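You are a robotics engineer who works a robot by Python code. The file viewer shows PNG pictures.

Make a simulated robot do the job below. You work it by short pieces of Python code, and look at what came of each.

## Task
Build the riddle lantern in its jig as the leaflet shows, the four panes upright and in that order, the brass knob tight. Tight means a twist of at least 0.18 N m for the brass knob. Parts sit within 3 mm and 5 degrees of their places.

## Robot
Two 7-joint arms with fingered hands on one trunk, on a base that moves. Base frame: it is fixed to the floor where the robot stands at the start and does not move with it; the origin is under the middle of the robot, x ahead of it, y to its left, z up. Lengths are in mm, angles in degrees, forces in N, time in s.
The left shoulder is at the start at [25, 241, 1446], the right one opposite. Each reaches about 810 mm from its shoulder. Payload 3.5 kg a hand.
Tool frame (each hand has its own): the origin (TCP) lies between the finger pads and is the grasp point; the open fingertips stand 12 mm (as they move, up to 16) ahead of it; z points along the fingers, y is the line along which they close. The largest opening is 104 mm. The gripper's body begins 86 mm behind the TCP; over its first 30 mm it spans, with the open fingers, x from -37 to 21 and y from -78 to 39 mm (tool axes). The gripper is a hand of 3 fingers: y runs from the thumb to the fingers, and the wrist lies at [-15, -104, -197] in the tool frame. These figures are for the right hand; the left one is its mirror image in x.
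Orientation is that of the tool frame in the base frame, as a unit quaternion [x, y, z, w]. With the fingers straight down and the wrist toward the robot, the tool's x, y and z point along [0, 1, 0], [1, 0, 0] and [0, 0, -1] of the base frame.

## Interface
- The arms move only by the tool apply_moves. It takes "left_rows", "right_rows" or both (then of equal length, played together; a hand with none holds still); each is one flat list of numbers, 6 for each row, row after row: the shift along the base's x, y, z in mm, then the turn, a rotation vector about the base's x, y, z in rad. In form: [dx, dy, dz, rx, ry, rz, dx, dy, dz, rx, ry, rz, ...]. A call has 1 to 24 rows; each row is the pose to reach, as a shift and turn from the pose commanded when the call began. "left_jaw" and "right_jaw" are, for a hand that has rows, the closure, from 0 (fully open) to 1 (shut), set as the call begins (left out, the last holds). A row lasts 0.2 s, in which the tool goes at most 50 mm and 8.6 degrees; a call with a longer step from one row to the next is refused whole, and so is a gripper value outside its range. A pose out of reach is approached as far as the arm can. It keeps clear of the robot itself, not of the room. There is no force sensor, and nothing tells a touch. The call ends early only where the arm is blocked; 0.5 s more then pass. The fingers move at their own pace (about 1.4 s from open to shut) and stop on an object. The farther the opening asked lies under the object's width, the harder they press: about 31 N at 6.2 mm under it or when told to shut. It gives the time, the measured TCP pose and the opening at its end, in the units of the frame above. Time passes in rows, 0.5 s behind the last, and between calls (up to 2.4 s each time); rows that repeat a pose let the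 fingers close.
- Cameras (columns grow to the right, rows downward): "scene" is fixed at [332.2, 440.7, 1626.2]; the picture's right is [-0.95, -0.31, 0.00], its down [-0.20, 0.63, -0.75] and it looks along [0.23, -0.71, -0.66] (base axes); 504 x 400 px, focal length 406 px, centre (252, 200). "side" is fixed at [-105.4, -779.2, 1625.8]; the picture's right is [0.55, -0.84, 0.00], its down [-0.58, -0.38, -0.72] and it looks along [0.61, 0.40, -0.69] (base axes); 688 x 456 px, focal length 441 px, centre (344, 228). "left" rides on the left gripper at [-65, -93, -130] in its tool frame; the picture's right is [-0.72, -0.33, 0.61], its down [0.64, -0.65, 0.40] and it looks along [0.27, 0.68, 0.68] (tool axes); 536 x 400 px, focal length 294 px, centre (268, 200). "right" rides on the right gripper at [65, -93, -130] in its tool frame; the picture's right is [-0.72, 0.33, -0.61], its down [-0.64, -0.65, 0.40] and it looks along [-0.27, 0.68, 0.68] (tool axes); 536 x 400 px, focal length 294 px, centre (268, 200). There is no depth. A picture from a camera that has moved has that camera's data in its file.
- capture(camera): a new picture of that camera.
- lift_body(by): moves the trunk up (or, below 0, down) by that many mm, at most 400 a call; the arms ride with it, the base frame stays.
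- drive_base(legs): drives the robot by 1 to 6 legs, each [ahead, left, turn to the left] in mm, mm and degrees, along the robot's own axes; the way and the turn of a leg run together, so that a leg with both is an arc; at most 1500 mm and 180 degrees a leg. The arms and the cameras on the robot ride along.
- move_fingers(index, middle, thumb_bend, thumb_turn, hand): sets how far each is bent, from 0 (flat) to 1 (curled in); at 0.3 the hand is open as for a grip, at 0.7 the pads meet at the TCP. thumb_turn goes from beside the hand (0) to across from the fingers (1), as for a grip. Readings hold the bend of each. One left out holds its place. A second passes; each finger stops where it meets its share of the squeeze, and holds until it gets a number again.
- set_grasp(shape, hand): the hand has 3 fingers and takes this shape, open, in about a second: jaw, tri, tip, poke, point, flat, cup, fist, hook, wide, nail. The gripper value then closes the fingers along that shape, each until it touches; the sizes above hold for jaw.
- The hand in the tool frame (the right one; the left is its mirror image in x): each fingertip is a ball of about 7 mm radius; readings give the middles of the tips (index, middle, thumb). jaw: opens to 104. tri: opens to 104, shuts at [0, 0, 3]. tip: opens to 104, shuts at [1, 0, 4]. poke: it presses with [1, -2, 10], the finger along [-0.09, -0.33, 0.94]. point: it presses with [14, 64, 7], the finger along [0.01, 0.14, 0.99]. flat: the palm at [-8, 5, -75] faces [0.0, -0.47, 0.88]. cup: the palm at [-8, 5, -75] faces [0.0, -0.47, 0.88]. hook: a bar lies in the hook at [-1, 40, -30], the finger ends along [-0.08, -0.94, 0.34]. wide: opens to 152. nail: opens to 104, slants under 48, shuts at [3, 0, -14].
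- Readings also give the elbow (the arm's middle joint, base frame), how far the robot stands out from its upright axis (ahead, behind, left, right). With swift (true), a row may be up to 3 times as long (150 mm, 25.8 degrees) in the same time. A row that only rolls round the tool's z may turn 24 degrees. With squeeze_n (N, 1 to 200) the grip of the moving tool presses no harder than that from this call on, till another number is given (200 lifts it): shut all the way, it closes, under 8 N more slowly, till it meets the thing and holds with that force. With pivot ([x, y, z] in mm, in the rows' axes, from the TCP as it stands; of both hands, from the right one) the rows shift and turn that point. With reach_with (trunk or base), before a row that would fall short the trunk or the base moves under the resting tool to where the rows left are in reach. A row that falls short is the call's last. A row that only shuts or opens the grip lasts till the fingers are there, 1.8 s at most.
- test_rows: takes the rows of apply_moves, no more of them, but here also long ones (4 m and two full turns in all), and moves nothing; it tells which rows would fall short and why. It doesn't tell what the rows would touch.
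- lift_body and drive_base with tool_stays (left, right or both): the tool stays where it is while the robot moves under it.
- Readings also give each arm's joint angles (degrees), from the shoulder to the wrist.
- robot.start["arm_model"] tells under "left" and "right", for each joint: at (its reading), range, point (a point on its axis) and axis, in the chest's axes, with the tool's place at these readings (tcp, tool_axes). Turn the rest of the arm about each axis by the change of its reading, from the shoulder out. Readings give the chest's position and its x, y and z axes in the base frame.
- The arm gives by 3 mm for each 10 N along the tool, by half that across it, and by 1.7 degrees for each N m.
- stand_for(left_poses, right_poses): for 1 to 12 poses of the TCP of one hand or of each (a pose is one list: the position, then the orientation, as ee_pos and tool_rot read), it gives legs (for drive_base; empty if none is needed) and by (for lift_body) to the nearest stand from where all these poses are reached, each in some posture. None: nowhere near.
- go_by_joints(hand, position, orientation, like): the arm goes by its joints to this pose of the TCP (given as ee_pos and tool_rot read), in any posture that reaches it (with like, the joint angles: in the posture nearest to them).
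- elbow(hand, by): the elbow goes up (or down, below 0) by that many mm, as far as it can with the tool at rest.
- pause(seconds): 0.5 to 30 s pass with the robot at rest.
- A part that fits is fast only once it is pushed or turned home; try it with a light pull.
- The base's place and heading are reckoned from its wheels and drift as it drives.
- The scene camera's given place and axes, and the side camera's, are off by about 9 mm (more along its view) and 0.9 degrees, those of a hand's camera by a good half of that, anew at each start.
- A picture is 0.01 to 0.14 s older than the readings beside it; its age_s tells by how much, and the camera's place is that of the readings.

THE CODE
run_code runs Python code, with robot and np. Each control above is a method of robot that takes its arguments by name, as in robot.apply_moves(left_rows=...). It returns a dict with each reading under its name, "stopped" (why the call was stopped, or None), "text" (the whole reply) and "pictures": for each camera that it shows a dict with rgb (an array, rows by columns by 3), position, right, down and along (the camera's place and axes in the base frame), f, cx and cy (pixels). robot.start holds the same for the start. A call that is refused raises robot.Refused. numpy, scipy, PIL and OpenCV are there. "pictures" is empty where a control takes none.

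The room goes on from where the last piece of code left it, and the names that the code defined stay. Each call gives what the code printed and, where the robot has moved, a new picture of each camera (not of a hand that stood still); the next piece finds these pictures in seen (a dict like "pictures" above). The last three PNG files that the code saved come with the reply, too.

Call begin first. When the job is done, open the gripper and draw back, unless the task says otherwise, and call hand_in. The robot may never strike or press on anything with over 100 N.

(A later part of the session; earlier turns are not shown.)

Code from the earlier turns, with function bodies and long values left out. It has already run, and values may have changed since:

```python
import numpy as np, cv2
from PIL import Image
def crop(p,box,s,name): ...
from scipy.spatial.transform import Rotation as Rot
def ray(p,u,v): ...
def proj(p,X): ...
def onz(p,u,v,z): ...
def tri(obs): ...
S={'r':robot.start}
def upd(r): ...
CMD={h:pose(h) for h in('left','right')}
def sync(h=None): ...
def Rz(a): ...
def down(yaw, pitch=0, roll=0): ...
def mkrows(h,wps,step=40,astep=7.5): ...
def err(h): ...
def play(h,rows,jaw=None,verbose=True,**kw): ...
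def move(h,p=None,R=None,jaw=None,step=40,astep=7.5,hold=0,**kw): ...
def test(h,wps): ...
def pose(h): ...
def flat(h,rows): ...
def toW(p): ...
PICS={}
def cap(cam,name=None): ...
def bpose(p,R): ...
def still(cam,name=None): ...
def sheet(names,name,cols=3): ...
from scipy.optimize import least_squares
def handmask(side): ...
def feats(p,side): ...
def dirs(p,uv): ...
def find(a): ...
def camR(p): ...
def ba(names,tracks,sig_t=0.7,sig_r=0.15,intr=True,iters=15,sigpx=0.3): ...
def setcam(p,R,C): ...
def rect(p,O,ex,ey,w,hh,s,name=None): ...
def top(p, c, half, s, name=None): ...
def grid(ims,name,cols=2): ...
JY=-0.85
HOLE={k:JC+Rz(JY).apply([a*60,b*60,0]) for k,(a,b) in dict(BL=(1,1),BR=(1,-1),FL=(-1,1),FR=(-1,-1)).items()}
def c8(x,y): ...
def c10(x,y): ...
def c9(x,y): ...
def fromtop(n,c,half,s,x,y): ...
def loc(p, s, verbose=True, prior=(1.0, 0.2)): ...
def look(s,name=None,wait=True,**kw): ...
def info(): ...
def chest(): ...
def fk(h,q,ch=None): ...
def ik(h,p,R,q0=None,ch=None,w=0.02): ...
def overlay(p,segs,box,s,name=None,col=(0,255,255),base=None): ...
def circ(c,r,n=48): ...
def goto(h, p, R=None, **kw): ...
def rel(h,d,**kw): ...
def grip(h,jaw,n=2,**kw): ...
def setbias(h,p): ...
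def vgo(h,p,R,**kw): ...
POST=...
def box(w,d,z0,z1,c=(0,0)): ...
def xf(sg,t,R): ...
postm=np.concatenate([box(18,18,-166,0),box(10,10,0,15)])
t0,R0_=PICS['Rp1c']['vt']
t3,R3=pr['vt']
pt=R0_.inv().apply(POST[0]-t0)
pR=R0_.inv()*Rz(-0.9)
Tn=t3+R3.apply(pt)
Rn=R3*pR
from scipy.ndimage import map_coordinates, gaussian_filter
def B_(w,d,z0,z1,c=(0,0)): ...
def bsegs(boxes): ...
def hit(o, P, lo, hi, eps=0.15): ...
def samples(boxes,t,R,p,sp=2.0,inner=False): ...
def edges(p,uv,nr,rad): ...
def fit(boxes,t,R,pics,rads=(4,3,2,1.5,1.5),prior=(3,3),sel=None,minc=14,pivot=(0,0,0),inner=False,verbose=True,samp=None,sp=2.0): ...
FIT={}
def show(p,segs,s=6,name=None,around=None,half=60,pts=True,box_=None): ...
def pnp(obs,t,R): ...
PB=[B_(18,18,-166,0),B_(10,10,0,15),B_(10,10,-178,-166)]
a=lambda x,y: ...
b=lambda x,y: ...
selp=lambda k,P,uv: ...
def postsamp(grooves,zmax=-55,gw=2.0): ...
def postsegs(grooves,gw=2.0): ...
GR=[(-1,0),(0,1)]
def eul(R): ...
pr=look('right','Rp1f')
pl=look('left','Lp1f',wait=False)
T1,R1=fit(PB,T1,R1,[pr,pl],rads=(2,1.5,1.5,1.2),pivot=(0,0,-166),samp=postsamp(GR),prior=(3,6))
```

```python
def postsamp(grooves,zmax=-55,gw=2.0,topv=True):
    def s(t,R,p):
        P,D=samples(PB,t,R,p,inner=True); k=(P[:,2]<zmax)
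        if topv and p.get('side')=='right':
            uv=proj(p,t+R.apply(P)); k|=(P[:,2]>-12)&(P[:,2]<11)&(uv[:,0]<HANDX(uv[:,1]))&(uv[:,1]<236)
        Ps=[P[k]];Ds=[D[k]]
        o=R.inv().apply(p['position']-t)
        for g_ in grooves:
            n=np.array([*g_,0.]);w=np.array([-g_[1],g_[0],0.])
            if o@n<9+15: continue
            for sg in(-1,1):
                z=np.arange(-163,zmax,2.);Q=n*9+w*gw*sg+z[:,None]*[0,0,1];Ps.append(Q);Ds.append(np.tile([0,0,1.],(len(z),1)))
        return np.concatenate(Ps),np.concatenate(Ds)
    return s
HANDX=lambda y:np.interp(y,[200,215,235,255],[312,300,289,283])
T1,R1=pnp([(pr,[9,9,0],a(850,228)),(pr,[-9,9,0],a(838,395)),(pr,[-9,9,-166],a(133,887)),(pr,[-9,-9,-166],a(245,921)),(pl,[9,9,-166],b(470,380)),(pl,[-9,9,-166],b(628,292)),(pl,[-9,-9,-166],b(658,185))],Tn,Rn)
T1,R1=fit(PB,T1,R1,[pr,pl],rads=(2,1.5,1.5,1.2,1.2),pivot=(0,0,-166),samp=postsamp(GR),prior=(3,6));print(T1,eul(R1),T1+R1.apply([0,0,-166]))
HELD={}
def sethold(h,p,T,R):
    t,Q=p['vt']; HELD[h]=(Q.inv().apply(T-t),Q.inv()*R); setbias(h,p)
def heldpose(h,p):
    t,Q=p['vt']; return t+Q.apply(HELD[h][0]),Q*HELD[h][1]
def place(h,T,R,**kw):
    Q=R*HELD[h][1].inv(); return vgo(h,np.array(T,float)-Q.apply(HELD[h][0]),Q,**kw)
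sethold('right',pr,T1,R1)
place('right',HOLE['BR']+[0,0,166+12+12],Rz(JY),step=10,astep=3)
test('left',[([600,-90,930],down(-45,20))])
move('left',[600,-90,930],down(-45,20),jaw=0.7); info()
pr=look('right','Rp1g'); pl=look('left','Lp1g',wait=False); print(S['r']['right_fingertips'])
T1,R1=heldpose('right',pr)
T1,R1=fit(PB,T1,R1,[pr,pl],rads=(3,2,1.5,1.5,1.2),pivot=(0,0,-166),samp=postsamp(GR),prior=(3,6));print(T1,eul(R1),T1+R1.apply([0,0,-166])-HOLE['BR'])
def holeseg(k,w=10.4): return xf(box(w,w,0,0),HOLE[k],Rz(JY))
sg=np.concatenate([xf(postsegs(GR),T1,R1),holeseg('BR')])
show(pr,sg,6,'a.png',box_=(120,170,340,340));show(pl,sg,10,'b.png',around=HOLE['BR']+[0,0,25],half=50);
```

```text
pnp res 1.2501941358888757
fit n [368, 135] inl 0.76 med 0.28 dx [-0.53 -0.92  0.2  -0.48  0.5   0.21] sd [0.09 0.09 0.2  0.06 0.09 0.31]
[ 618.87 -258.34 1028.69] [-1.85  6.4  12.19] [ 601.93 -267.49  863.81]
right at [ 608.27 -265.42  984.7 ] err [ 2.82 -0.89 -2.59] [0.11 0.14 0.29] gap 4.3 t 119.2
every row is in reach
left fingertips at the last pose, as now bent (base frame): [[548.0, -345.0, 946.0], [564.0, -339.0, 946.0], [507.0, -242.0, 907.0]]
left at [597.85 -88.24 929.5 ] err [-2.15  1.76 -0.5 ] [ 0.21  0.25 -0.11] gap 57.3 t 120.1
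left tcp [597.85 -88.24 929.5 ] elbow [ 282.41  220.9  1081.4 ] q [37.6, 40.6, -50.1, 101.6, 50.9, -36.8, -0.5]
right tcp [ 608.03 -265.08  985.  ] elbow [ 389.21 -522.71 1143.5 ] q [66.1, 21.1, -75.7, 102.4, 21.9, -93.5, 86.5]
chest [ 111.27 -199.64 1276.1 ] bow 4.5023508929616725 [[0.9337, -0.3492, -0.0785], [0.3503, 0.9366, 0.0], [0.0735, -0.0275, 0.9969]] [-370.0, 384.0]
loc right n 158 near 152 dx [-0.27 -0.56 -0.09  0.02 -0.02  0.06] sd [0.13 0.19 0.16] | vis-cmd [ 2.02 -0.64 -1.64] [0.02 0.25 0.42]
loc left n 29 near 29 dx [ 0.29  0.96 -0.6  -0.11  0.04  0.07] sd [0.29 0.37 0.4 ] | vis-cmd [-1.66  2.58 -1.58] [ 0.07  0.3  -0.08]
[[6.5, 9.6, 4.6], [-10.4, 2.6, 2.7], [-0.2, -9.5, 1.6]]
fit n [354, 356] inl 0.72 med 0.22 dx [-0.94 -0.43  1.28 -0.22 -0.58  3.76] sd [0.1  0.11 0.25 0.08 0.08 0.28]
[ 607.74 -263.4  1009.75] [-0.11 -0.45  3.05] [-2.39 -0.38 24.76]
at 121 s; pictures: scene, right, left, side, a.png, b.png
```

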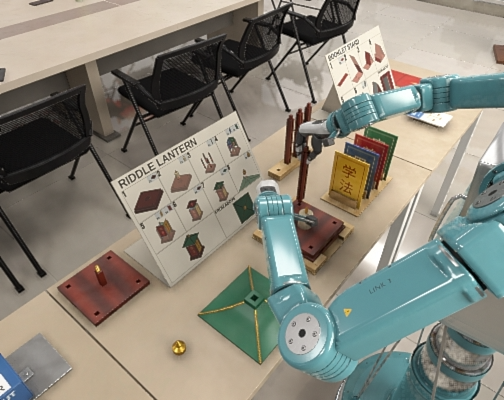

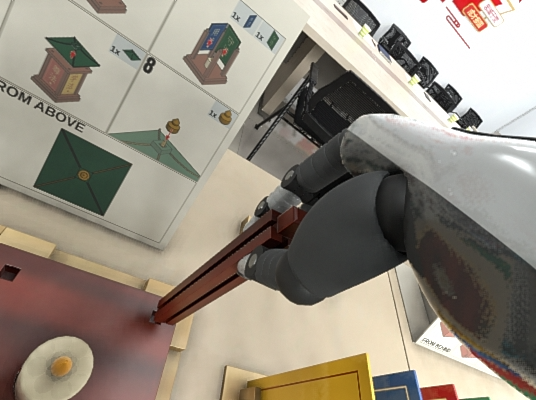

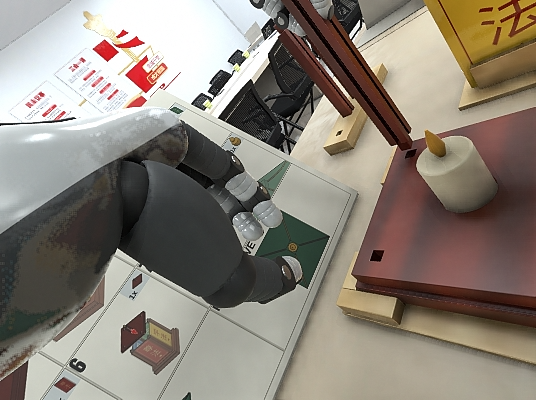

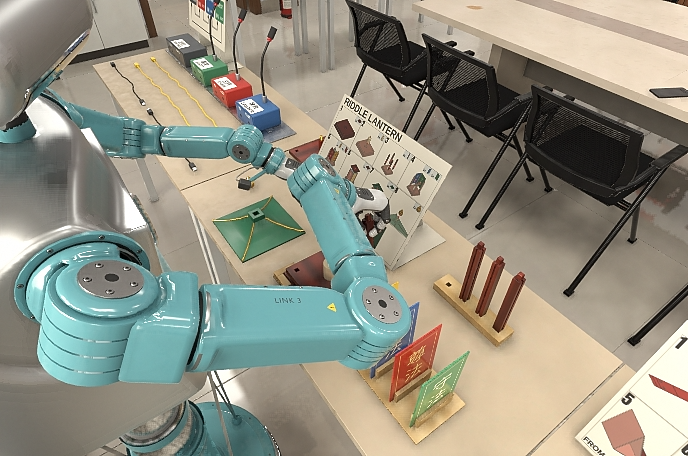

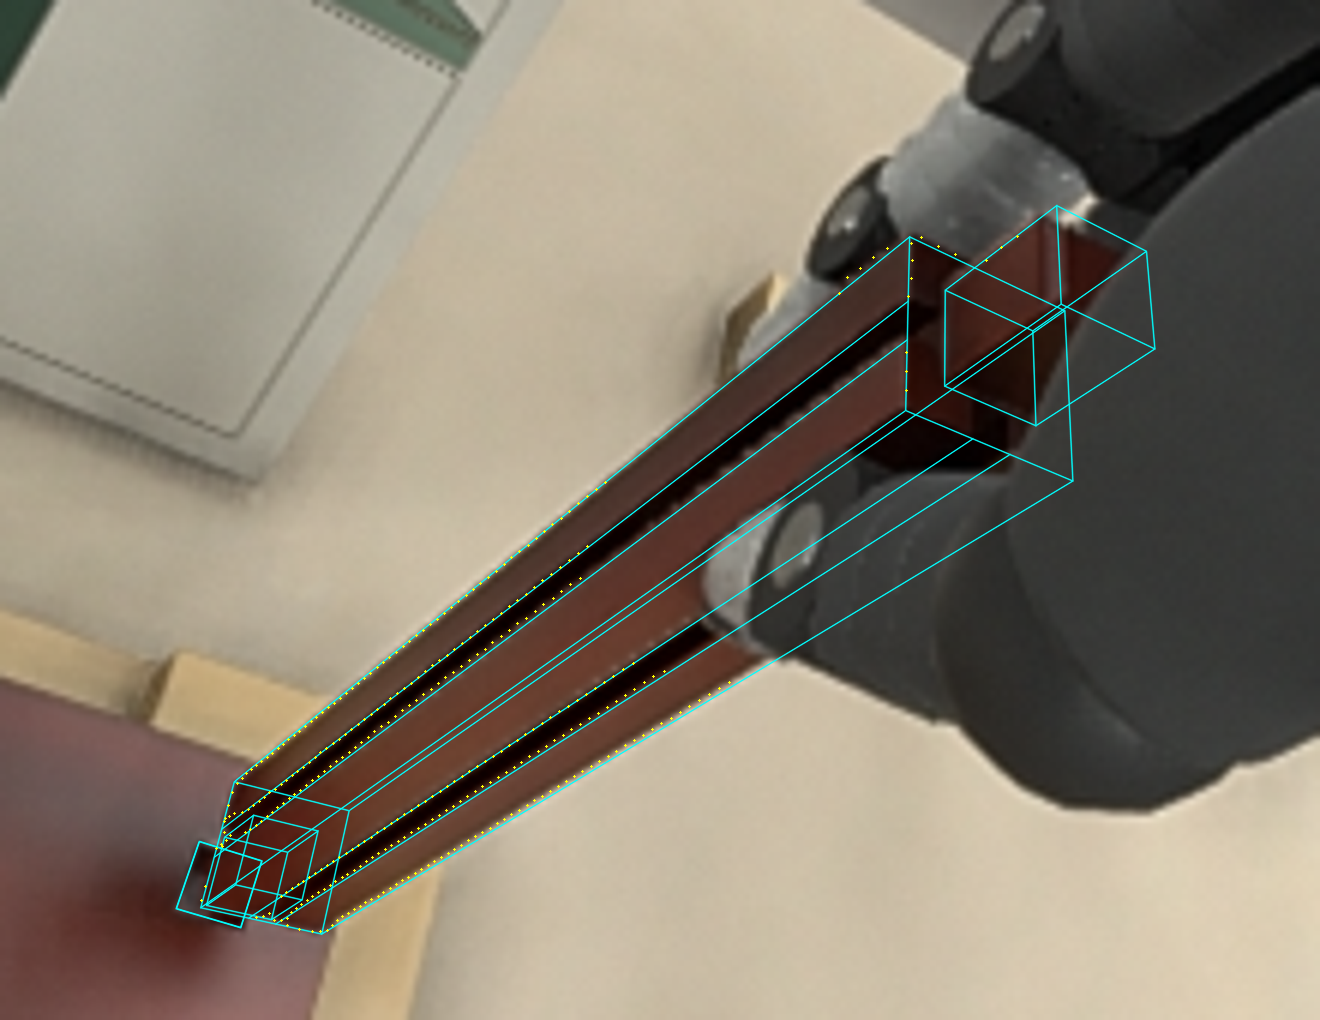

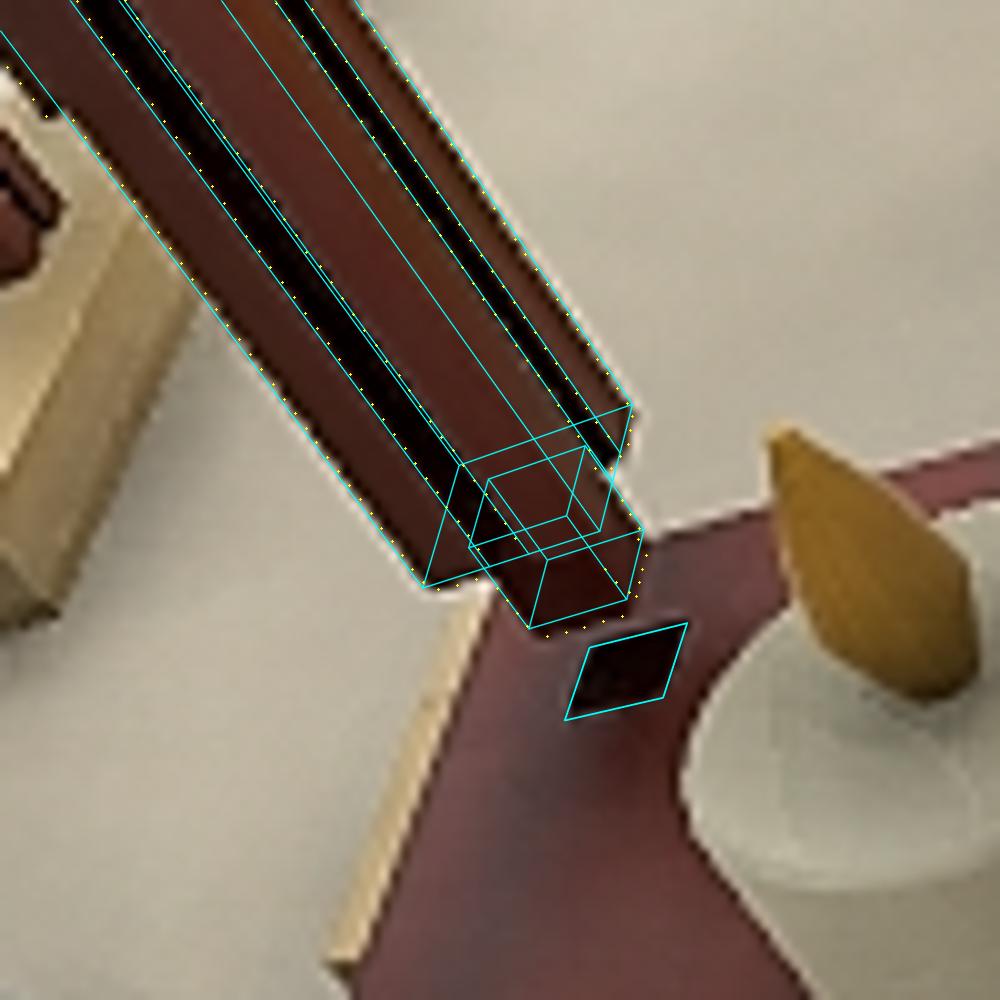

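```python
PB=[B_(18,18,-166,0),B_(10,10,0,14),B_(9.8,9.8,-179.5,-166)]
def meas(k,gr,draw=True,rads=(3,2,1.5,1.5,1.2),T=None):
    global pr,pl,T1,R1
    pr=look('right',verbose=False); pl=look('left',wait=False,verbose=False)
    T1,R1=heldpose('right',pr) if T is None else T
    T1,R1=fit(PB,T1,R1,[pr,pl],rads=rads,pivot=(0,0,-166),samp=postsamp(gr),prior=(3,6))
    print('tip-hole',T1+R1.apply([0,0,-179.5])-HOLE[k],'ang',eul(R1),'tips',S['r']['right_fingertips'],'| vis-cmd',pr['vt'][0]-CMD['right'][0])
    if draw:
        sg=np.concatenate([xf(postsegs(gr),T1,R1),holeseg(k)])
        show(pr,sg,12,'a.png',around=HOLE[k]+[0,0,15],half=35);show(pl,sg,12,'b.png',around=HOLE[k]+[0,0,15],half=35)
    return T1,R1
T1,R1=fit(PB,T1,R1,[pr,pl],rads=(1.5,1.5,1.2),pivot=(0,0,-166),samp=postsamp(GR),prior=(3,6));print(T1,eul(R1))
sethold('right',pr,T1,R1)
place('right',HOLE['BR']+[0,0,179.5+4],Rz(JY),step=4,astep=2)
meas('BR',GR);
```

```text
fit n [352, 354] inl 0.75 med 0.19 dx [ 0.08  0.07  0.09 -0.05 -0.14  0.5 ] sd [0.1  0.13 0.24 0.08 0.07 0.27]
[ 607.4  -263.19 1009.84] [-0.18 -0.59  3.54]
right at [ 612.07 -264.75  977.1 ] err [ 2.98 -0.2  -2.84] [-0.16  0.08  0.22] gap 4.3 t 122.1
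fit n [347, 348] inl 0.82 med 0.23 dx [ 0.42 -0.42 -0.71  0.06  0.09 -0.3 ] sd [0.12 0.14 0.25 0.08 0.08 0.3 ]
tip-hole [0.56 0.   2.73] ang [-0.07 -0.05 -1.45] tips [[6.5, 9.6, 4.6], [-10.4, 2.6, 2.7], [-0.2, -9.5, 1.6]] | vis-cmd [ 1.78  0.14 -2.19]
at 123 s; pictures: scene, right, side, a.png, b.png
```

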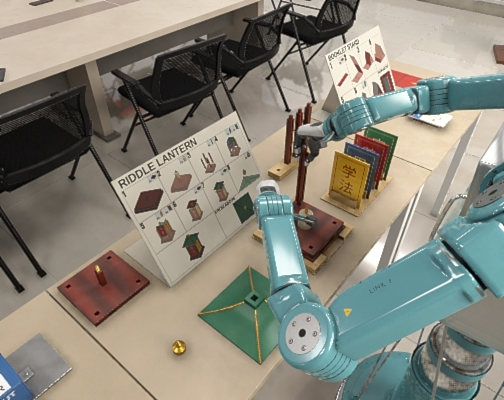

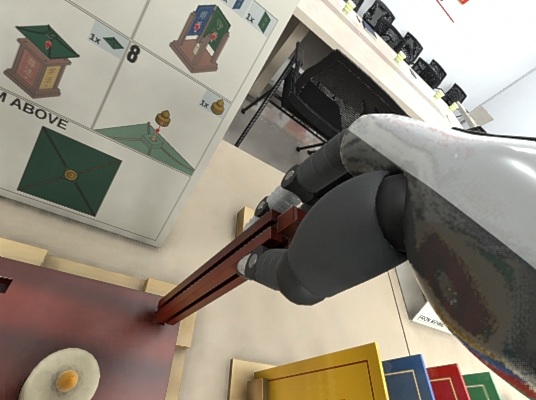

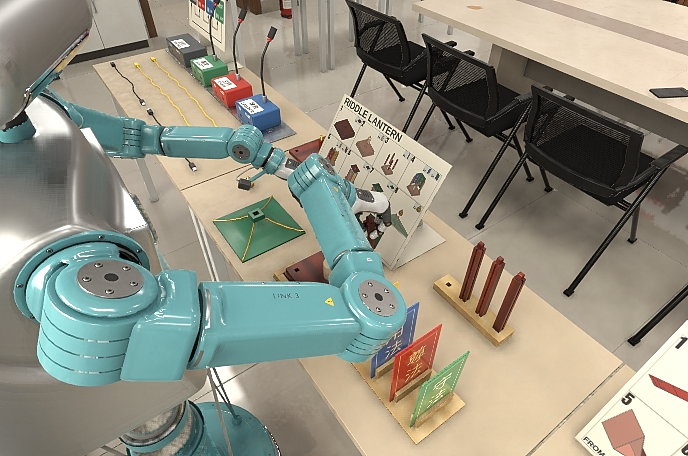

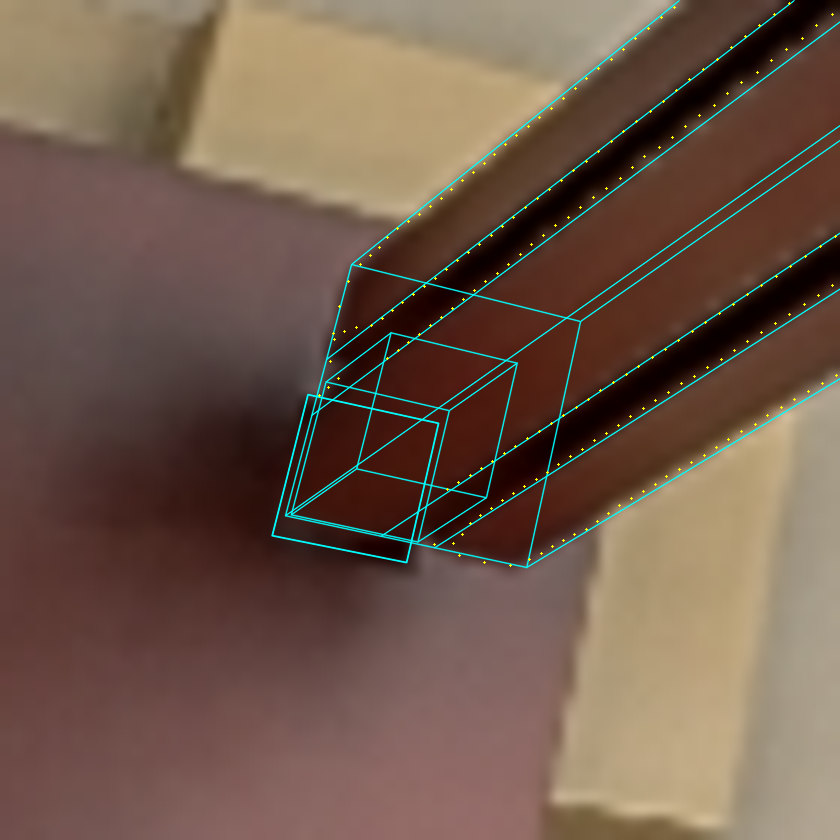

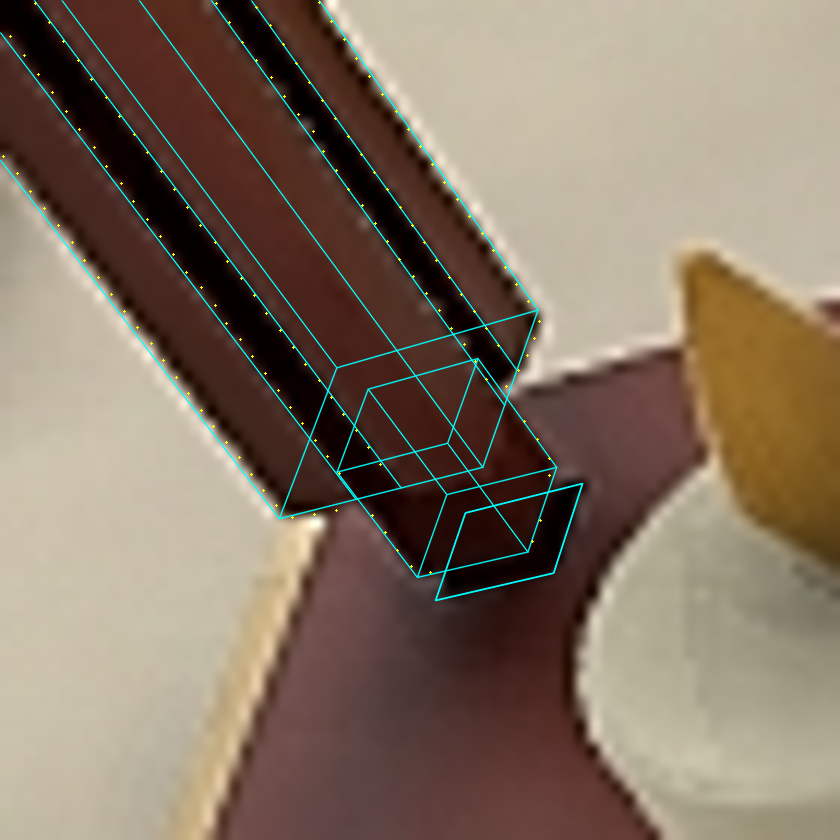

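```python
sethold('right',pr,T1,R1)
rel('right',[-0.5,0,-1],verbose=False)
rel('right',[0,0,-5],step=1.7)
meas('BR',GR);
```

```text
right at [ 610.06 -265.08  971.3 ] err [ 1.46 -0.53 -2.64] [0.09 0.01 0.08] gap 4.7 t 124.0
fit n [334, 347] inl 0.83 med 0.2 dx [ 0.8   0.06  0.43 -0.04 -0.65 -0.34] sd [0.12 0.15 0.32 0.09 0.09 0.31]
tip-hole [-0.02 -0.32 -3.14] ang [ 0.06 -0.61 -1.69] tips [[6.5, 9.6, 4.6], [-11.0, 3.6, 2.8], [0.5, -10.2, 1.9]] | vis-cmd [ 1.   -0.67 -2.5 ]
at 125 s; pictures: scene, right, side, a.png, b.png
```

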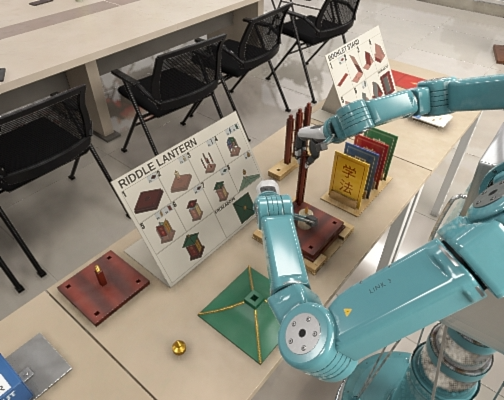

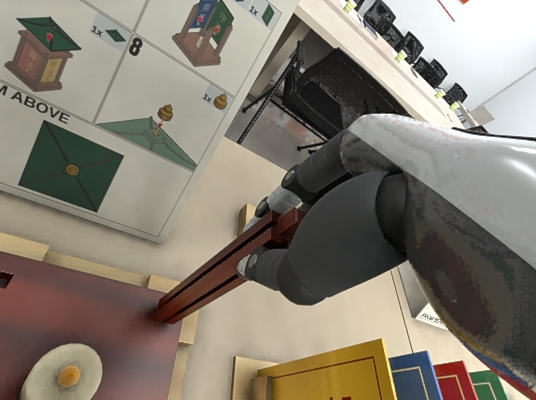

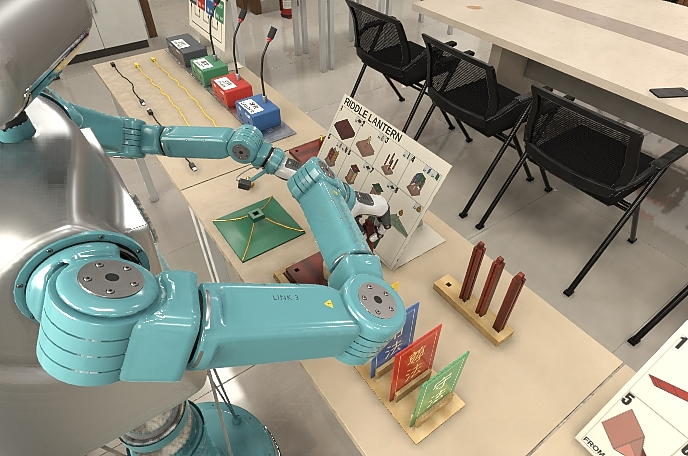

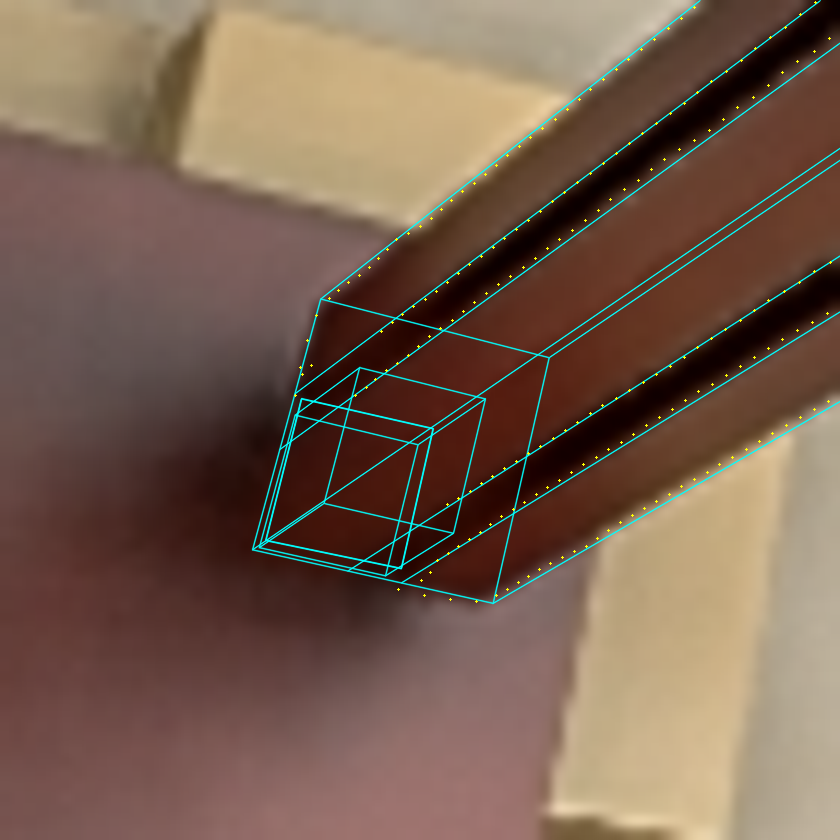

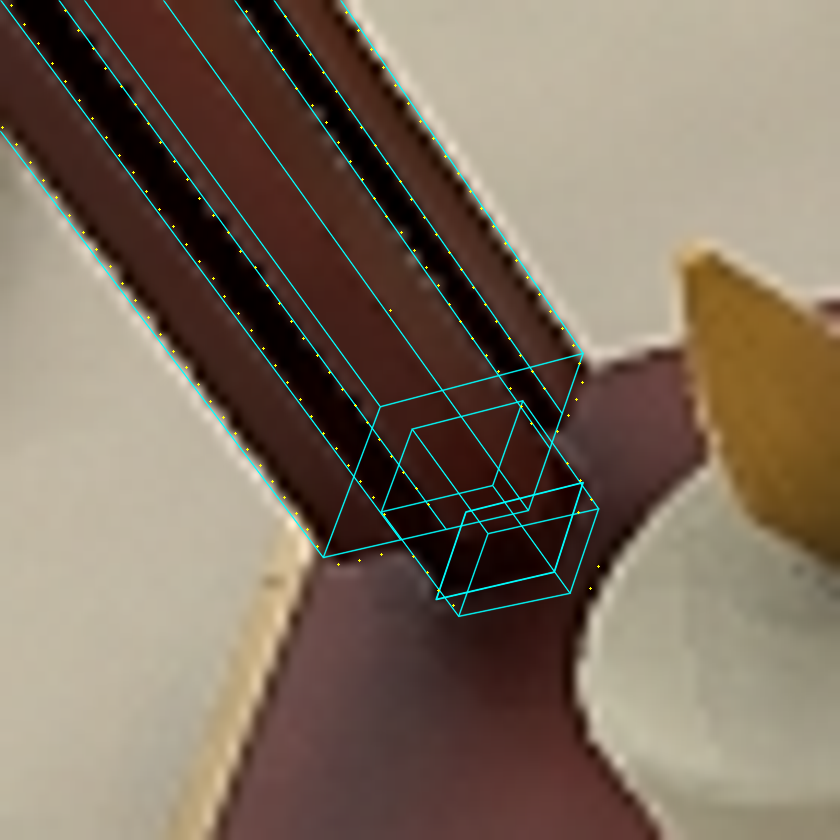

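```python
rel('right',[1.2,0.3,-4],step=2,verbose=False); meas('BR',GR,draw=False)
rel('right',[0,0,-4],step=2,verbose=False); meas('BR',GR,draw=False)
rel('right',[0,0,-3],step=1.5,verbose=False); meas('BR',GR);
```

```text
fit n [338, 344] inl 0.83 med 0.21 dx [-0.04 -0.04 -0.81 -0.12 -0.34 -0.31] sd [0.13 0.16 0.26 0.11 0.1  0.31]
tip-hole [ 0.23 -0.57 -7.48] ang [-0.03 -0.27 -1.65] tips [[6.5, 9.6, 4.6], [-11.0, 3.6, 2.8], [0.5, -10.2, 1.9]] | vis-cmd [ 1.04 -1.09 -1.59]
fit n [344, 349] inl 0.83 med 0.22 dx [-0.45 -0.19  0.35 -0.15 -0.15 -0.2 ] sd [0.13 0.15 0.38 0.11 0.1  0.31]
tip-hole [ 0.04 -0.28 -9.97] ang [-0.1  -0.06 -1.56] tips [[6.5, 9.6, 4.6], [-11.0, 3.6, 2.8], [0.5, -10.2, 1.9]] | vis-cmd [ 1.37 -0.54 -1.24]
fit n [336, 346] inl 0.85 med 0.23 dx [-0.45 -0.26  0.12 -0.08 -0.04 -0.42] sd [0.12 0.15 0.31 0.09 0.09 0.3 ]
tip-hole [  0.01  -0.22 -11.83] ang [-0.03  0.04 -1.8 ] tips [[6.5, 9.6, 4.6], [-11.0, 3.6, 2.8], [0.5, -10.2, 1.9]] | vis-cmd [ 1.34 -0.46  0.14]
at 128 s; pictures: scene, right, side, a.png, b.png
```

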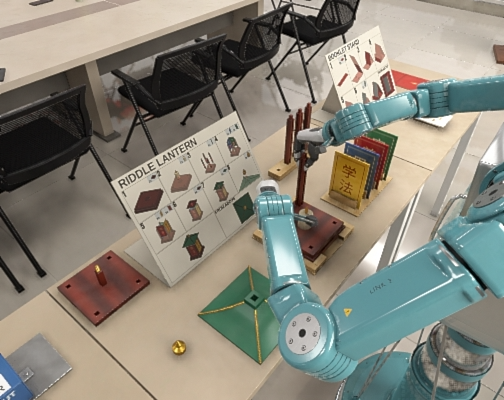

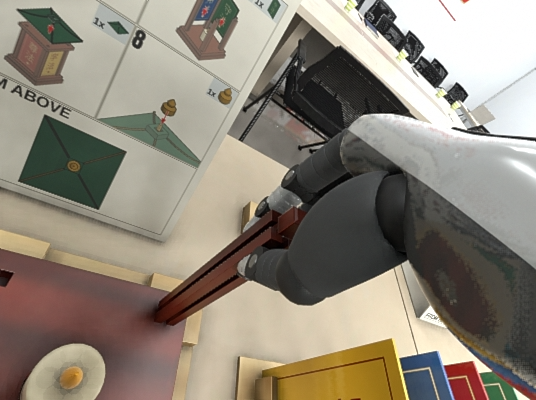

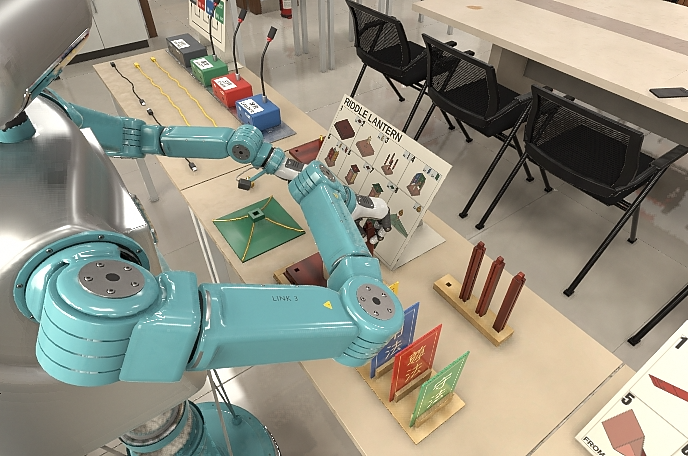

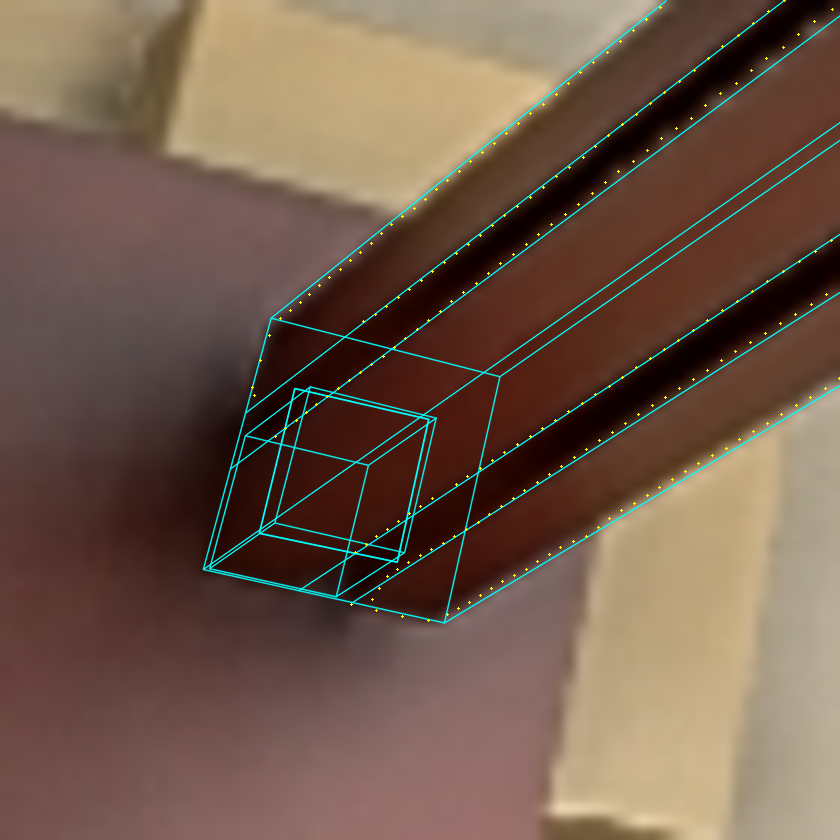

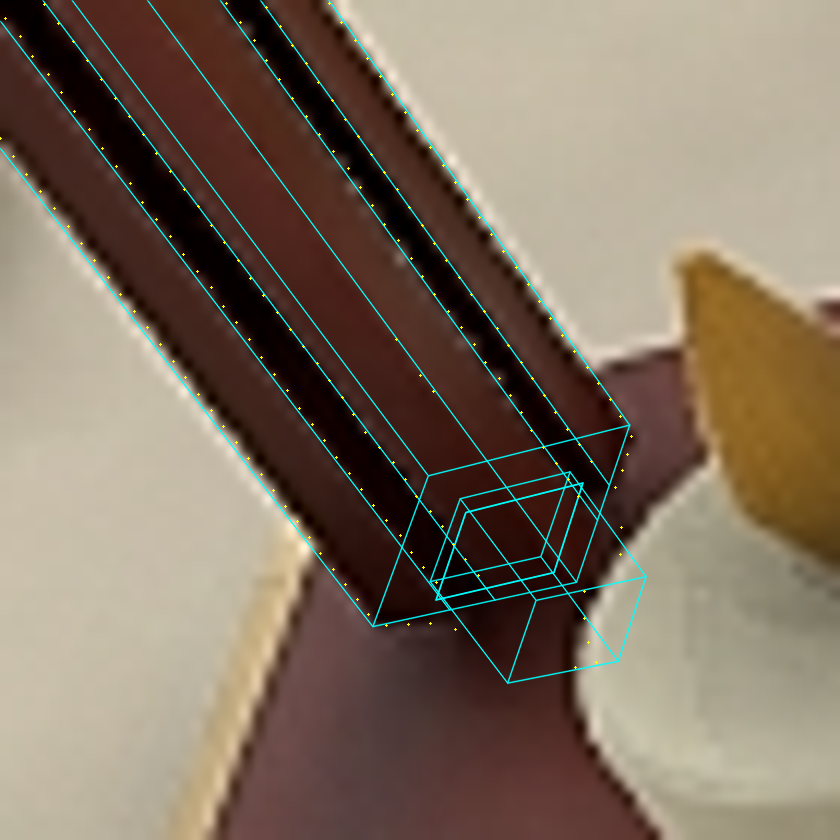

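```python
for i in range(3):
    rel('right',[0,0,-2],step=1,verbose=False); meas('BR',GR,draw=(i==2)); print('  hand z',pr['vt'][0][2])
```

```text
fit n [333, 344] inl 0.86 med 0.2 dx [-1.11 -0.51  0.59 -0.15  0.27 -0.14] sd [0.13 0.15 0.32 0.1  0.09 0.3 ]
tip-hole [  0.11  -0.17 -11.77] ang [-0.02  0.21 -1.49] tips [[6.5, 9.6, 4.6], [-11.0, 3.6, 2.8], [0.5, -10.2, 1.9]] | vis-cmd [ 1.79 -0.36  1.71]
  hand z 962.6576311194342
fit n [335, 341] inl 0.87 med 0.23 dx [-1.97 -0.7   0.77 -0.29  0.67 -0.67] sd [0.14 0.16 0.35 0.11 0.1  0.3 ]
tip-hole [  0.14  -0.23 -11.79] ang [-0.08  0.59 -1.96] tips [[6.5, 9.6, 4.6], [-11.0, 3.6, 2.8], [0.5, -10.2, 1.9]] | vis-cmd [ 2.72 -0.45  3.51]
  hand z 962.4596441046984
fit n [340, 345] inl 0.81 med 0.22 dx [-1.89 -1.01  1.11 -0.45  0.6  -0.84] sd [0.13 0.15 0.33 0.1  0.1  0.3 ]
tip-hole [  0.04  -0.15 -11.8 ] ang [-0.14  0.35 -2.12] tips [[6.5, 9.6, 4.6], [-11.0, 3.6, 2.8], [0.5, -10.2, 1.9]] | vis-cmd [ 2.09 -0.3   5.15]
  hand z 962.093013332369
at 131 s; pictures: scene, side, a.png, b.png
```

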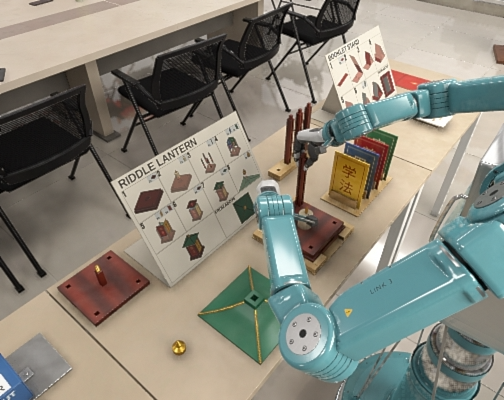

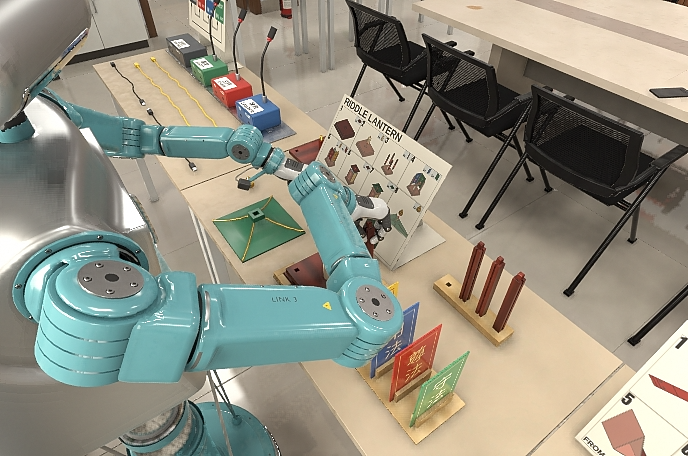

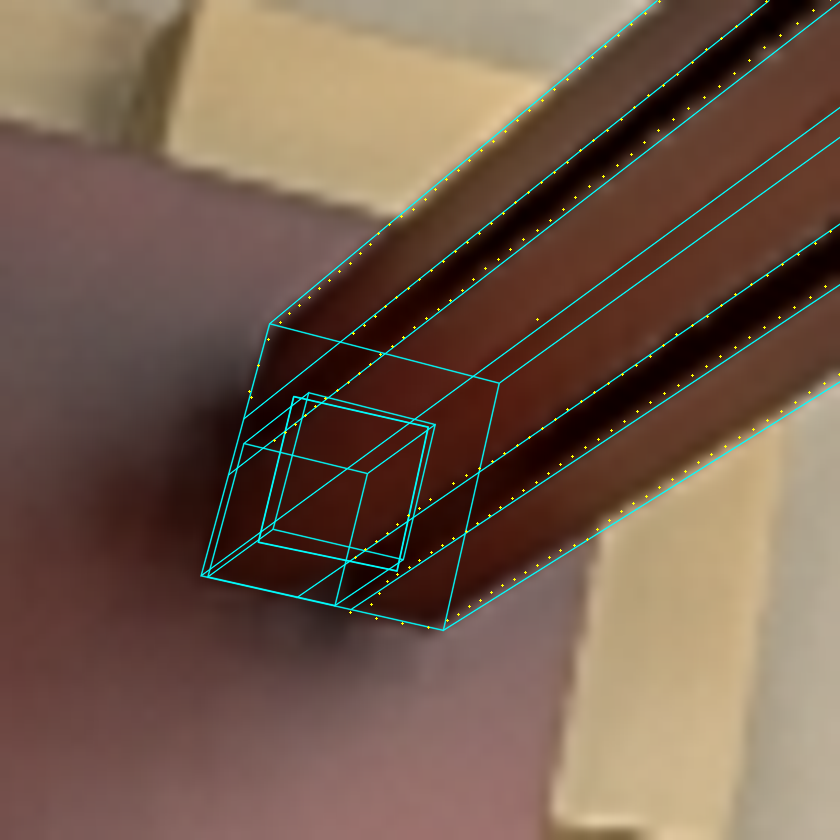

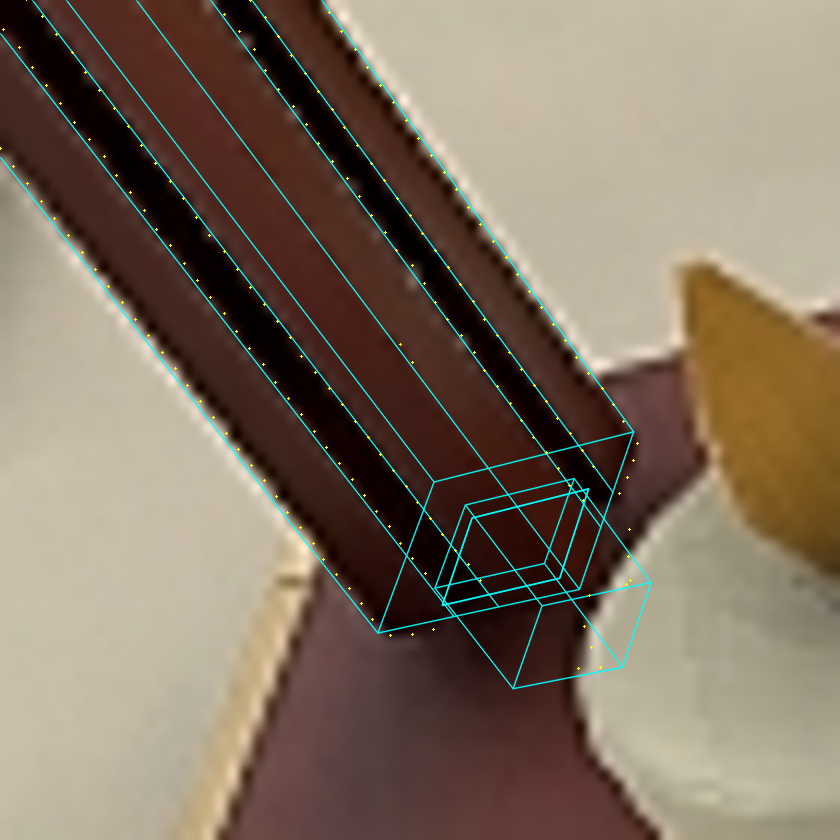

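```python
rel('right',[0,0,7],step=2,verbose=False); meas('BR',GR,draw=False); print('  hand z',pr['vt'][0][2])
rel('right',[0,0,1.5],step=1,verbose=False); meas('BR',GR,draw=False); print('  hand z',pr['vt'][0][2])
crop(pl,(385,120,435,170),18,'a.png')
```

```text
fit n [337, 343] inl 0.8 med 0.23 dx [-0.9  -0.13  1.29 -0.28 -0.03 -1.22] sd [0.13 0.15 0.34 0.1  0.1  0.32]
tip-hole [  0.01  -0.21 -11.07] ang [-0.22 -0.   -2.6 ] tips [[6.5, 9.6, 4.6], [-11.0, 3.6, 2.8], [0.5, -10.2, 1.9]] | vis-cmd [ 1.67 -0.54 -1.28]
  hand z 962.6691106865273
fit n [331, 346] inl 0.81 med 0.24 dx [-0.58 -0.2   1.54 -0.37 -0.22 -1.63] sd [0.15 0.18 0.37 0.12 0.12 0.32]
tip-hole [  0.06  -0.27 -10.6 ] ang [-0.29 -0.18 -2.96] tips [[6.5, 9.6, 4.6], [-11.0, 3.6, 2.8], [0.5, -10.2, 1.9]] | vis-cmd [ 1.41 -0.53 -2.57]
  hand z 962.878155818519
at 134 s; pictures: scene, side, a.png
```

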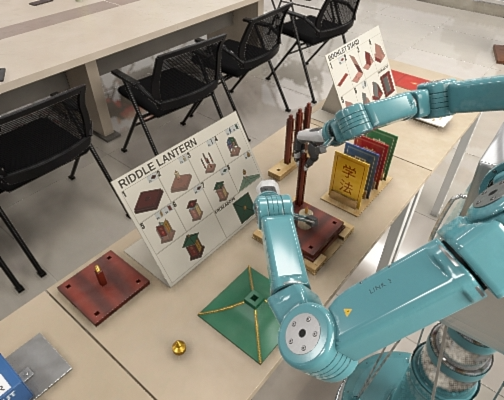

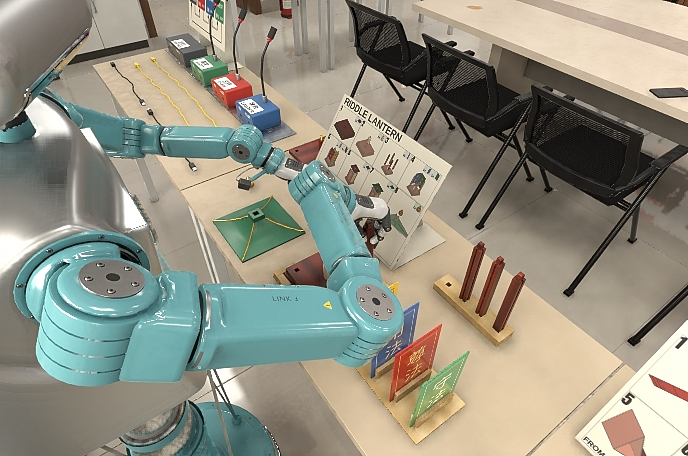

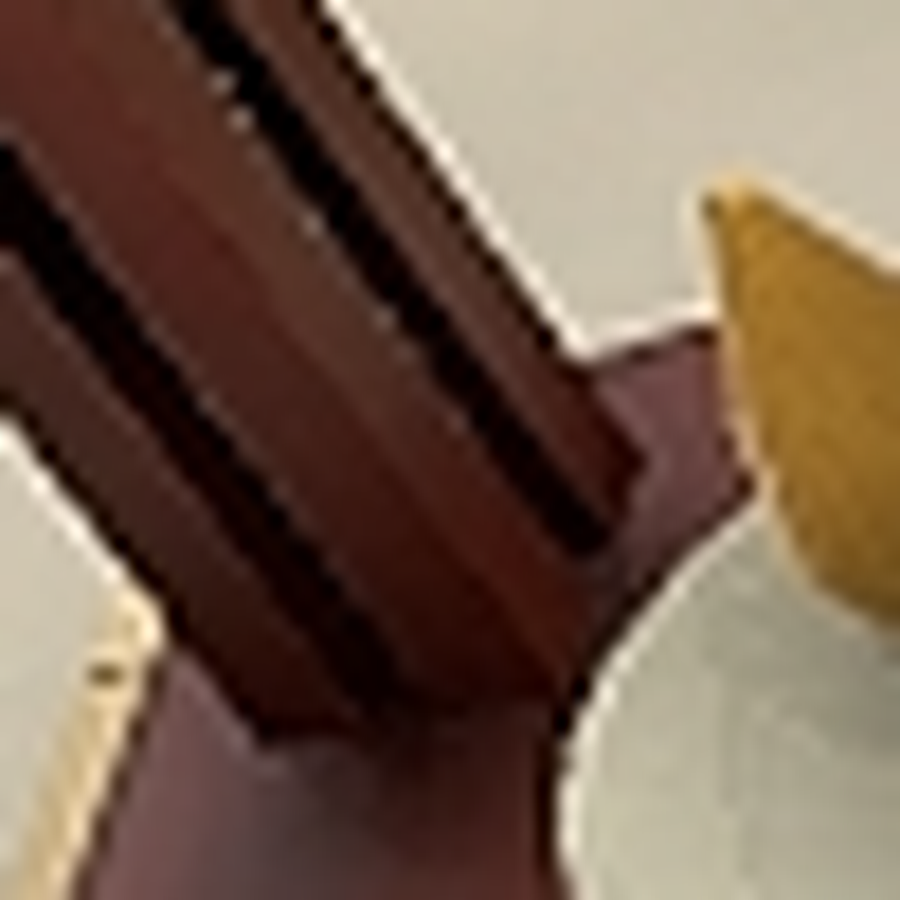

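```python
rel('right',[0,0,-1],verbose=False)
grip('right',0.55,n=3)
rel('right',[0,0,70],step=15)
move('right',[640,-310,1060],down(0))
pr=look('right','Rq1');pl=look('left','Lq1',wait=False)
def fullsamp(grooves):
    s0=postsamp(grooves,zmax=-2,topv=False)
    def s(t,R,p):
        P,D=s0(t,R,p); k=P[:,2]>=-166.01
        P2,D2=samples(PB,t,R,p,inner=True,sp=1.0); k2=(P2[:,2]>-2)&(P2[:,2]<12.5)|((P2[:,2]>-166.01)&(P2[:,2]<-165.9))
        return np.r_[P[k],P2[k2]],np.r_[D[k],D2[k2]]
    return s
pr['mask']=handmask('right')
T1,R1=fit(PB,HOLE['BR']+[0,0,167],Rz(JY),[pr,pl],rads=(2,1.5,1.2,1.2),pivot=(0,0,-166),samp=fullsamp(GR));print(T1-HOLE['BR'],eul(R1))
sg=xf(postsegs(GR),T1,R1)
show(pr,sg,12,'a.png',around=T1,half=40);show(pr,sg,12,'b.png',around=HOLE['BR'],half=35);
```

```text
right at [ 611.48 -263.16  961.1 ] err [ 1.69  1.09 -3.34] [0.   0.25 0.08] gap 54.8 t 136.5
tips [[6.6, 29.5, 4.6], [-11.8, 30.9, 4.3], [-0.5, -39.4, 3.1]] [0.52, 0.52, 0.45, 1.0]
right at [ 611.04 -264.28 1033.  ] err [ 1.25 -0.03 -1.44] [-0.09  0.    0.32] gap 46.6 t 138.0
right at [ 639.76 -309.94 1059.9 ] err [-0.24  0.06 -0.1 ] [0.1  0.35 0.29] gap 46.6 t 139.1
loc right n 195 near 179 dx [-0.86 -0.17  0.54 -0.03 -0.03 -0.08] sd [0.11 0.13 0.11] | vis-cmd [ 0.4  -0.69 -1.24] [0.01 0.22 0.14]
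loc left n 24 near 24 dx [ 0.4   1.11 -0.44 -0.17  0.11 -0.08] sd [0.29 0.33 0.4 ] | vis-cmd [-1.69  2.76 -1.23] [ 0.02  0.37 -0.13]
fit n [468, 533] inl 0.81 med 0.25 dx [-0.86  0.34  0.51  0.04  0.09 -0.53] sd [0.07 0.07 0.17 0.03 0.03 0.2 ]
[ -0.59   0.21 167.51] [ 0.04  0.09 -1.38]
at 140 s; pictures: scene, right, side, a.png, b.png
```

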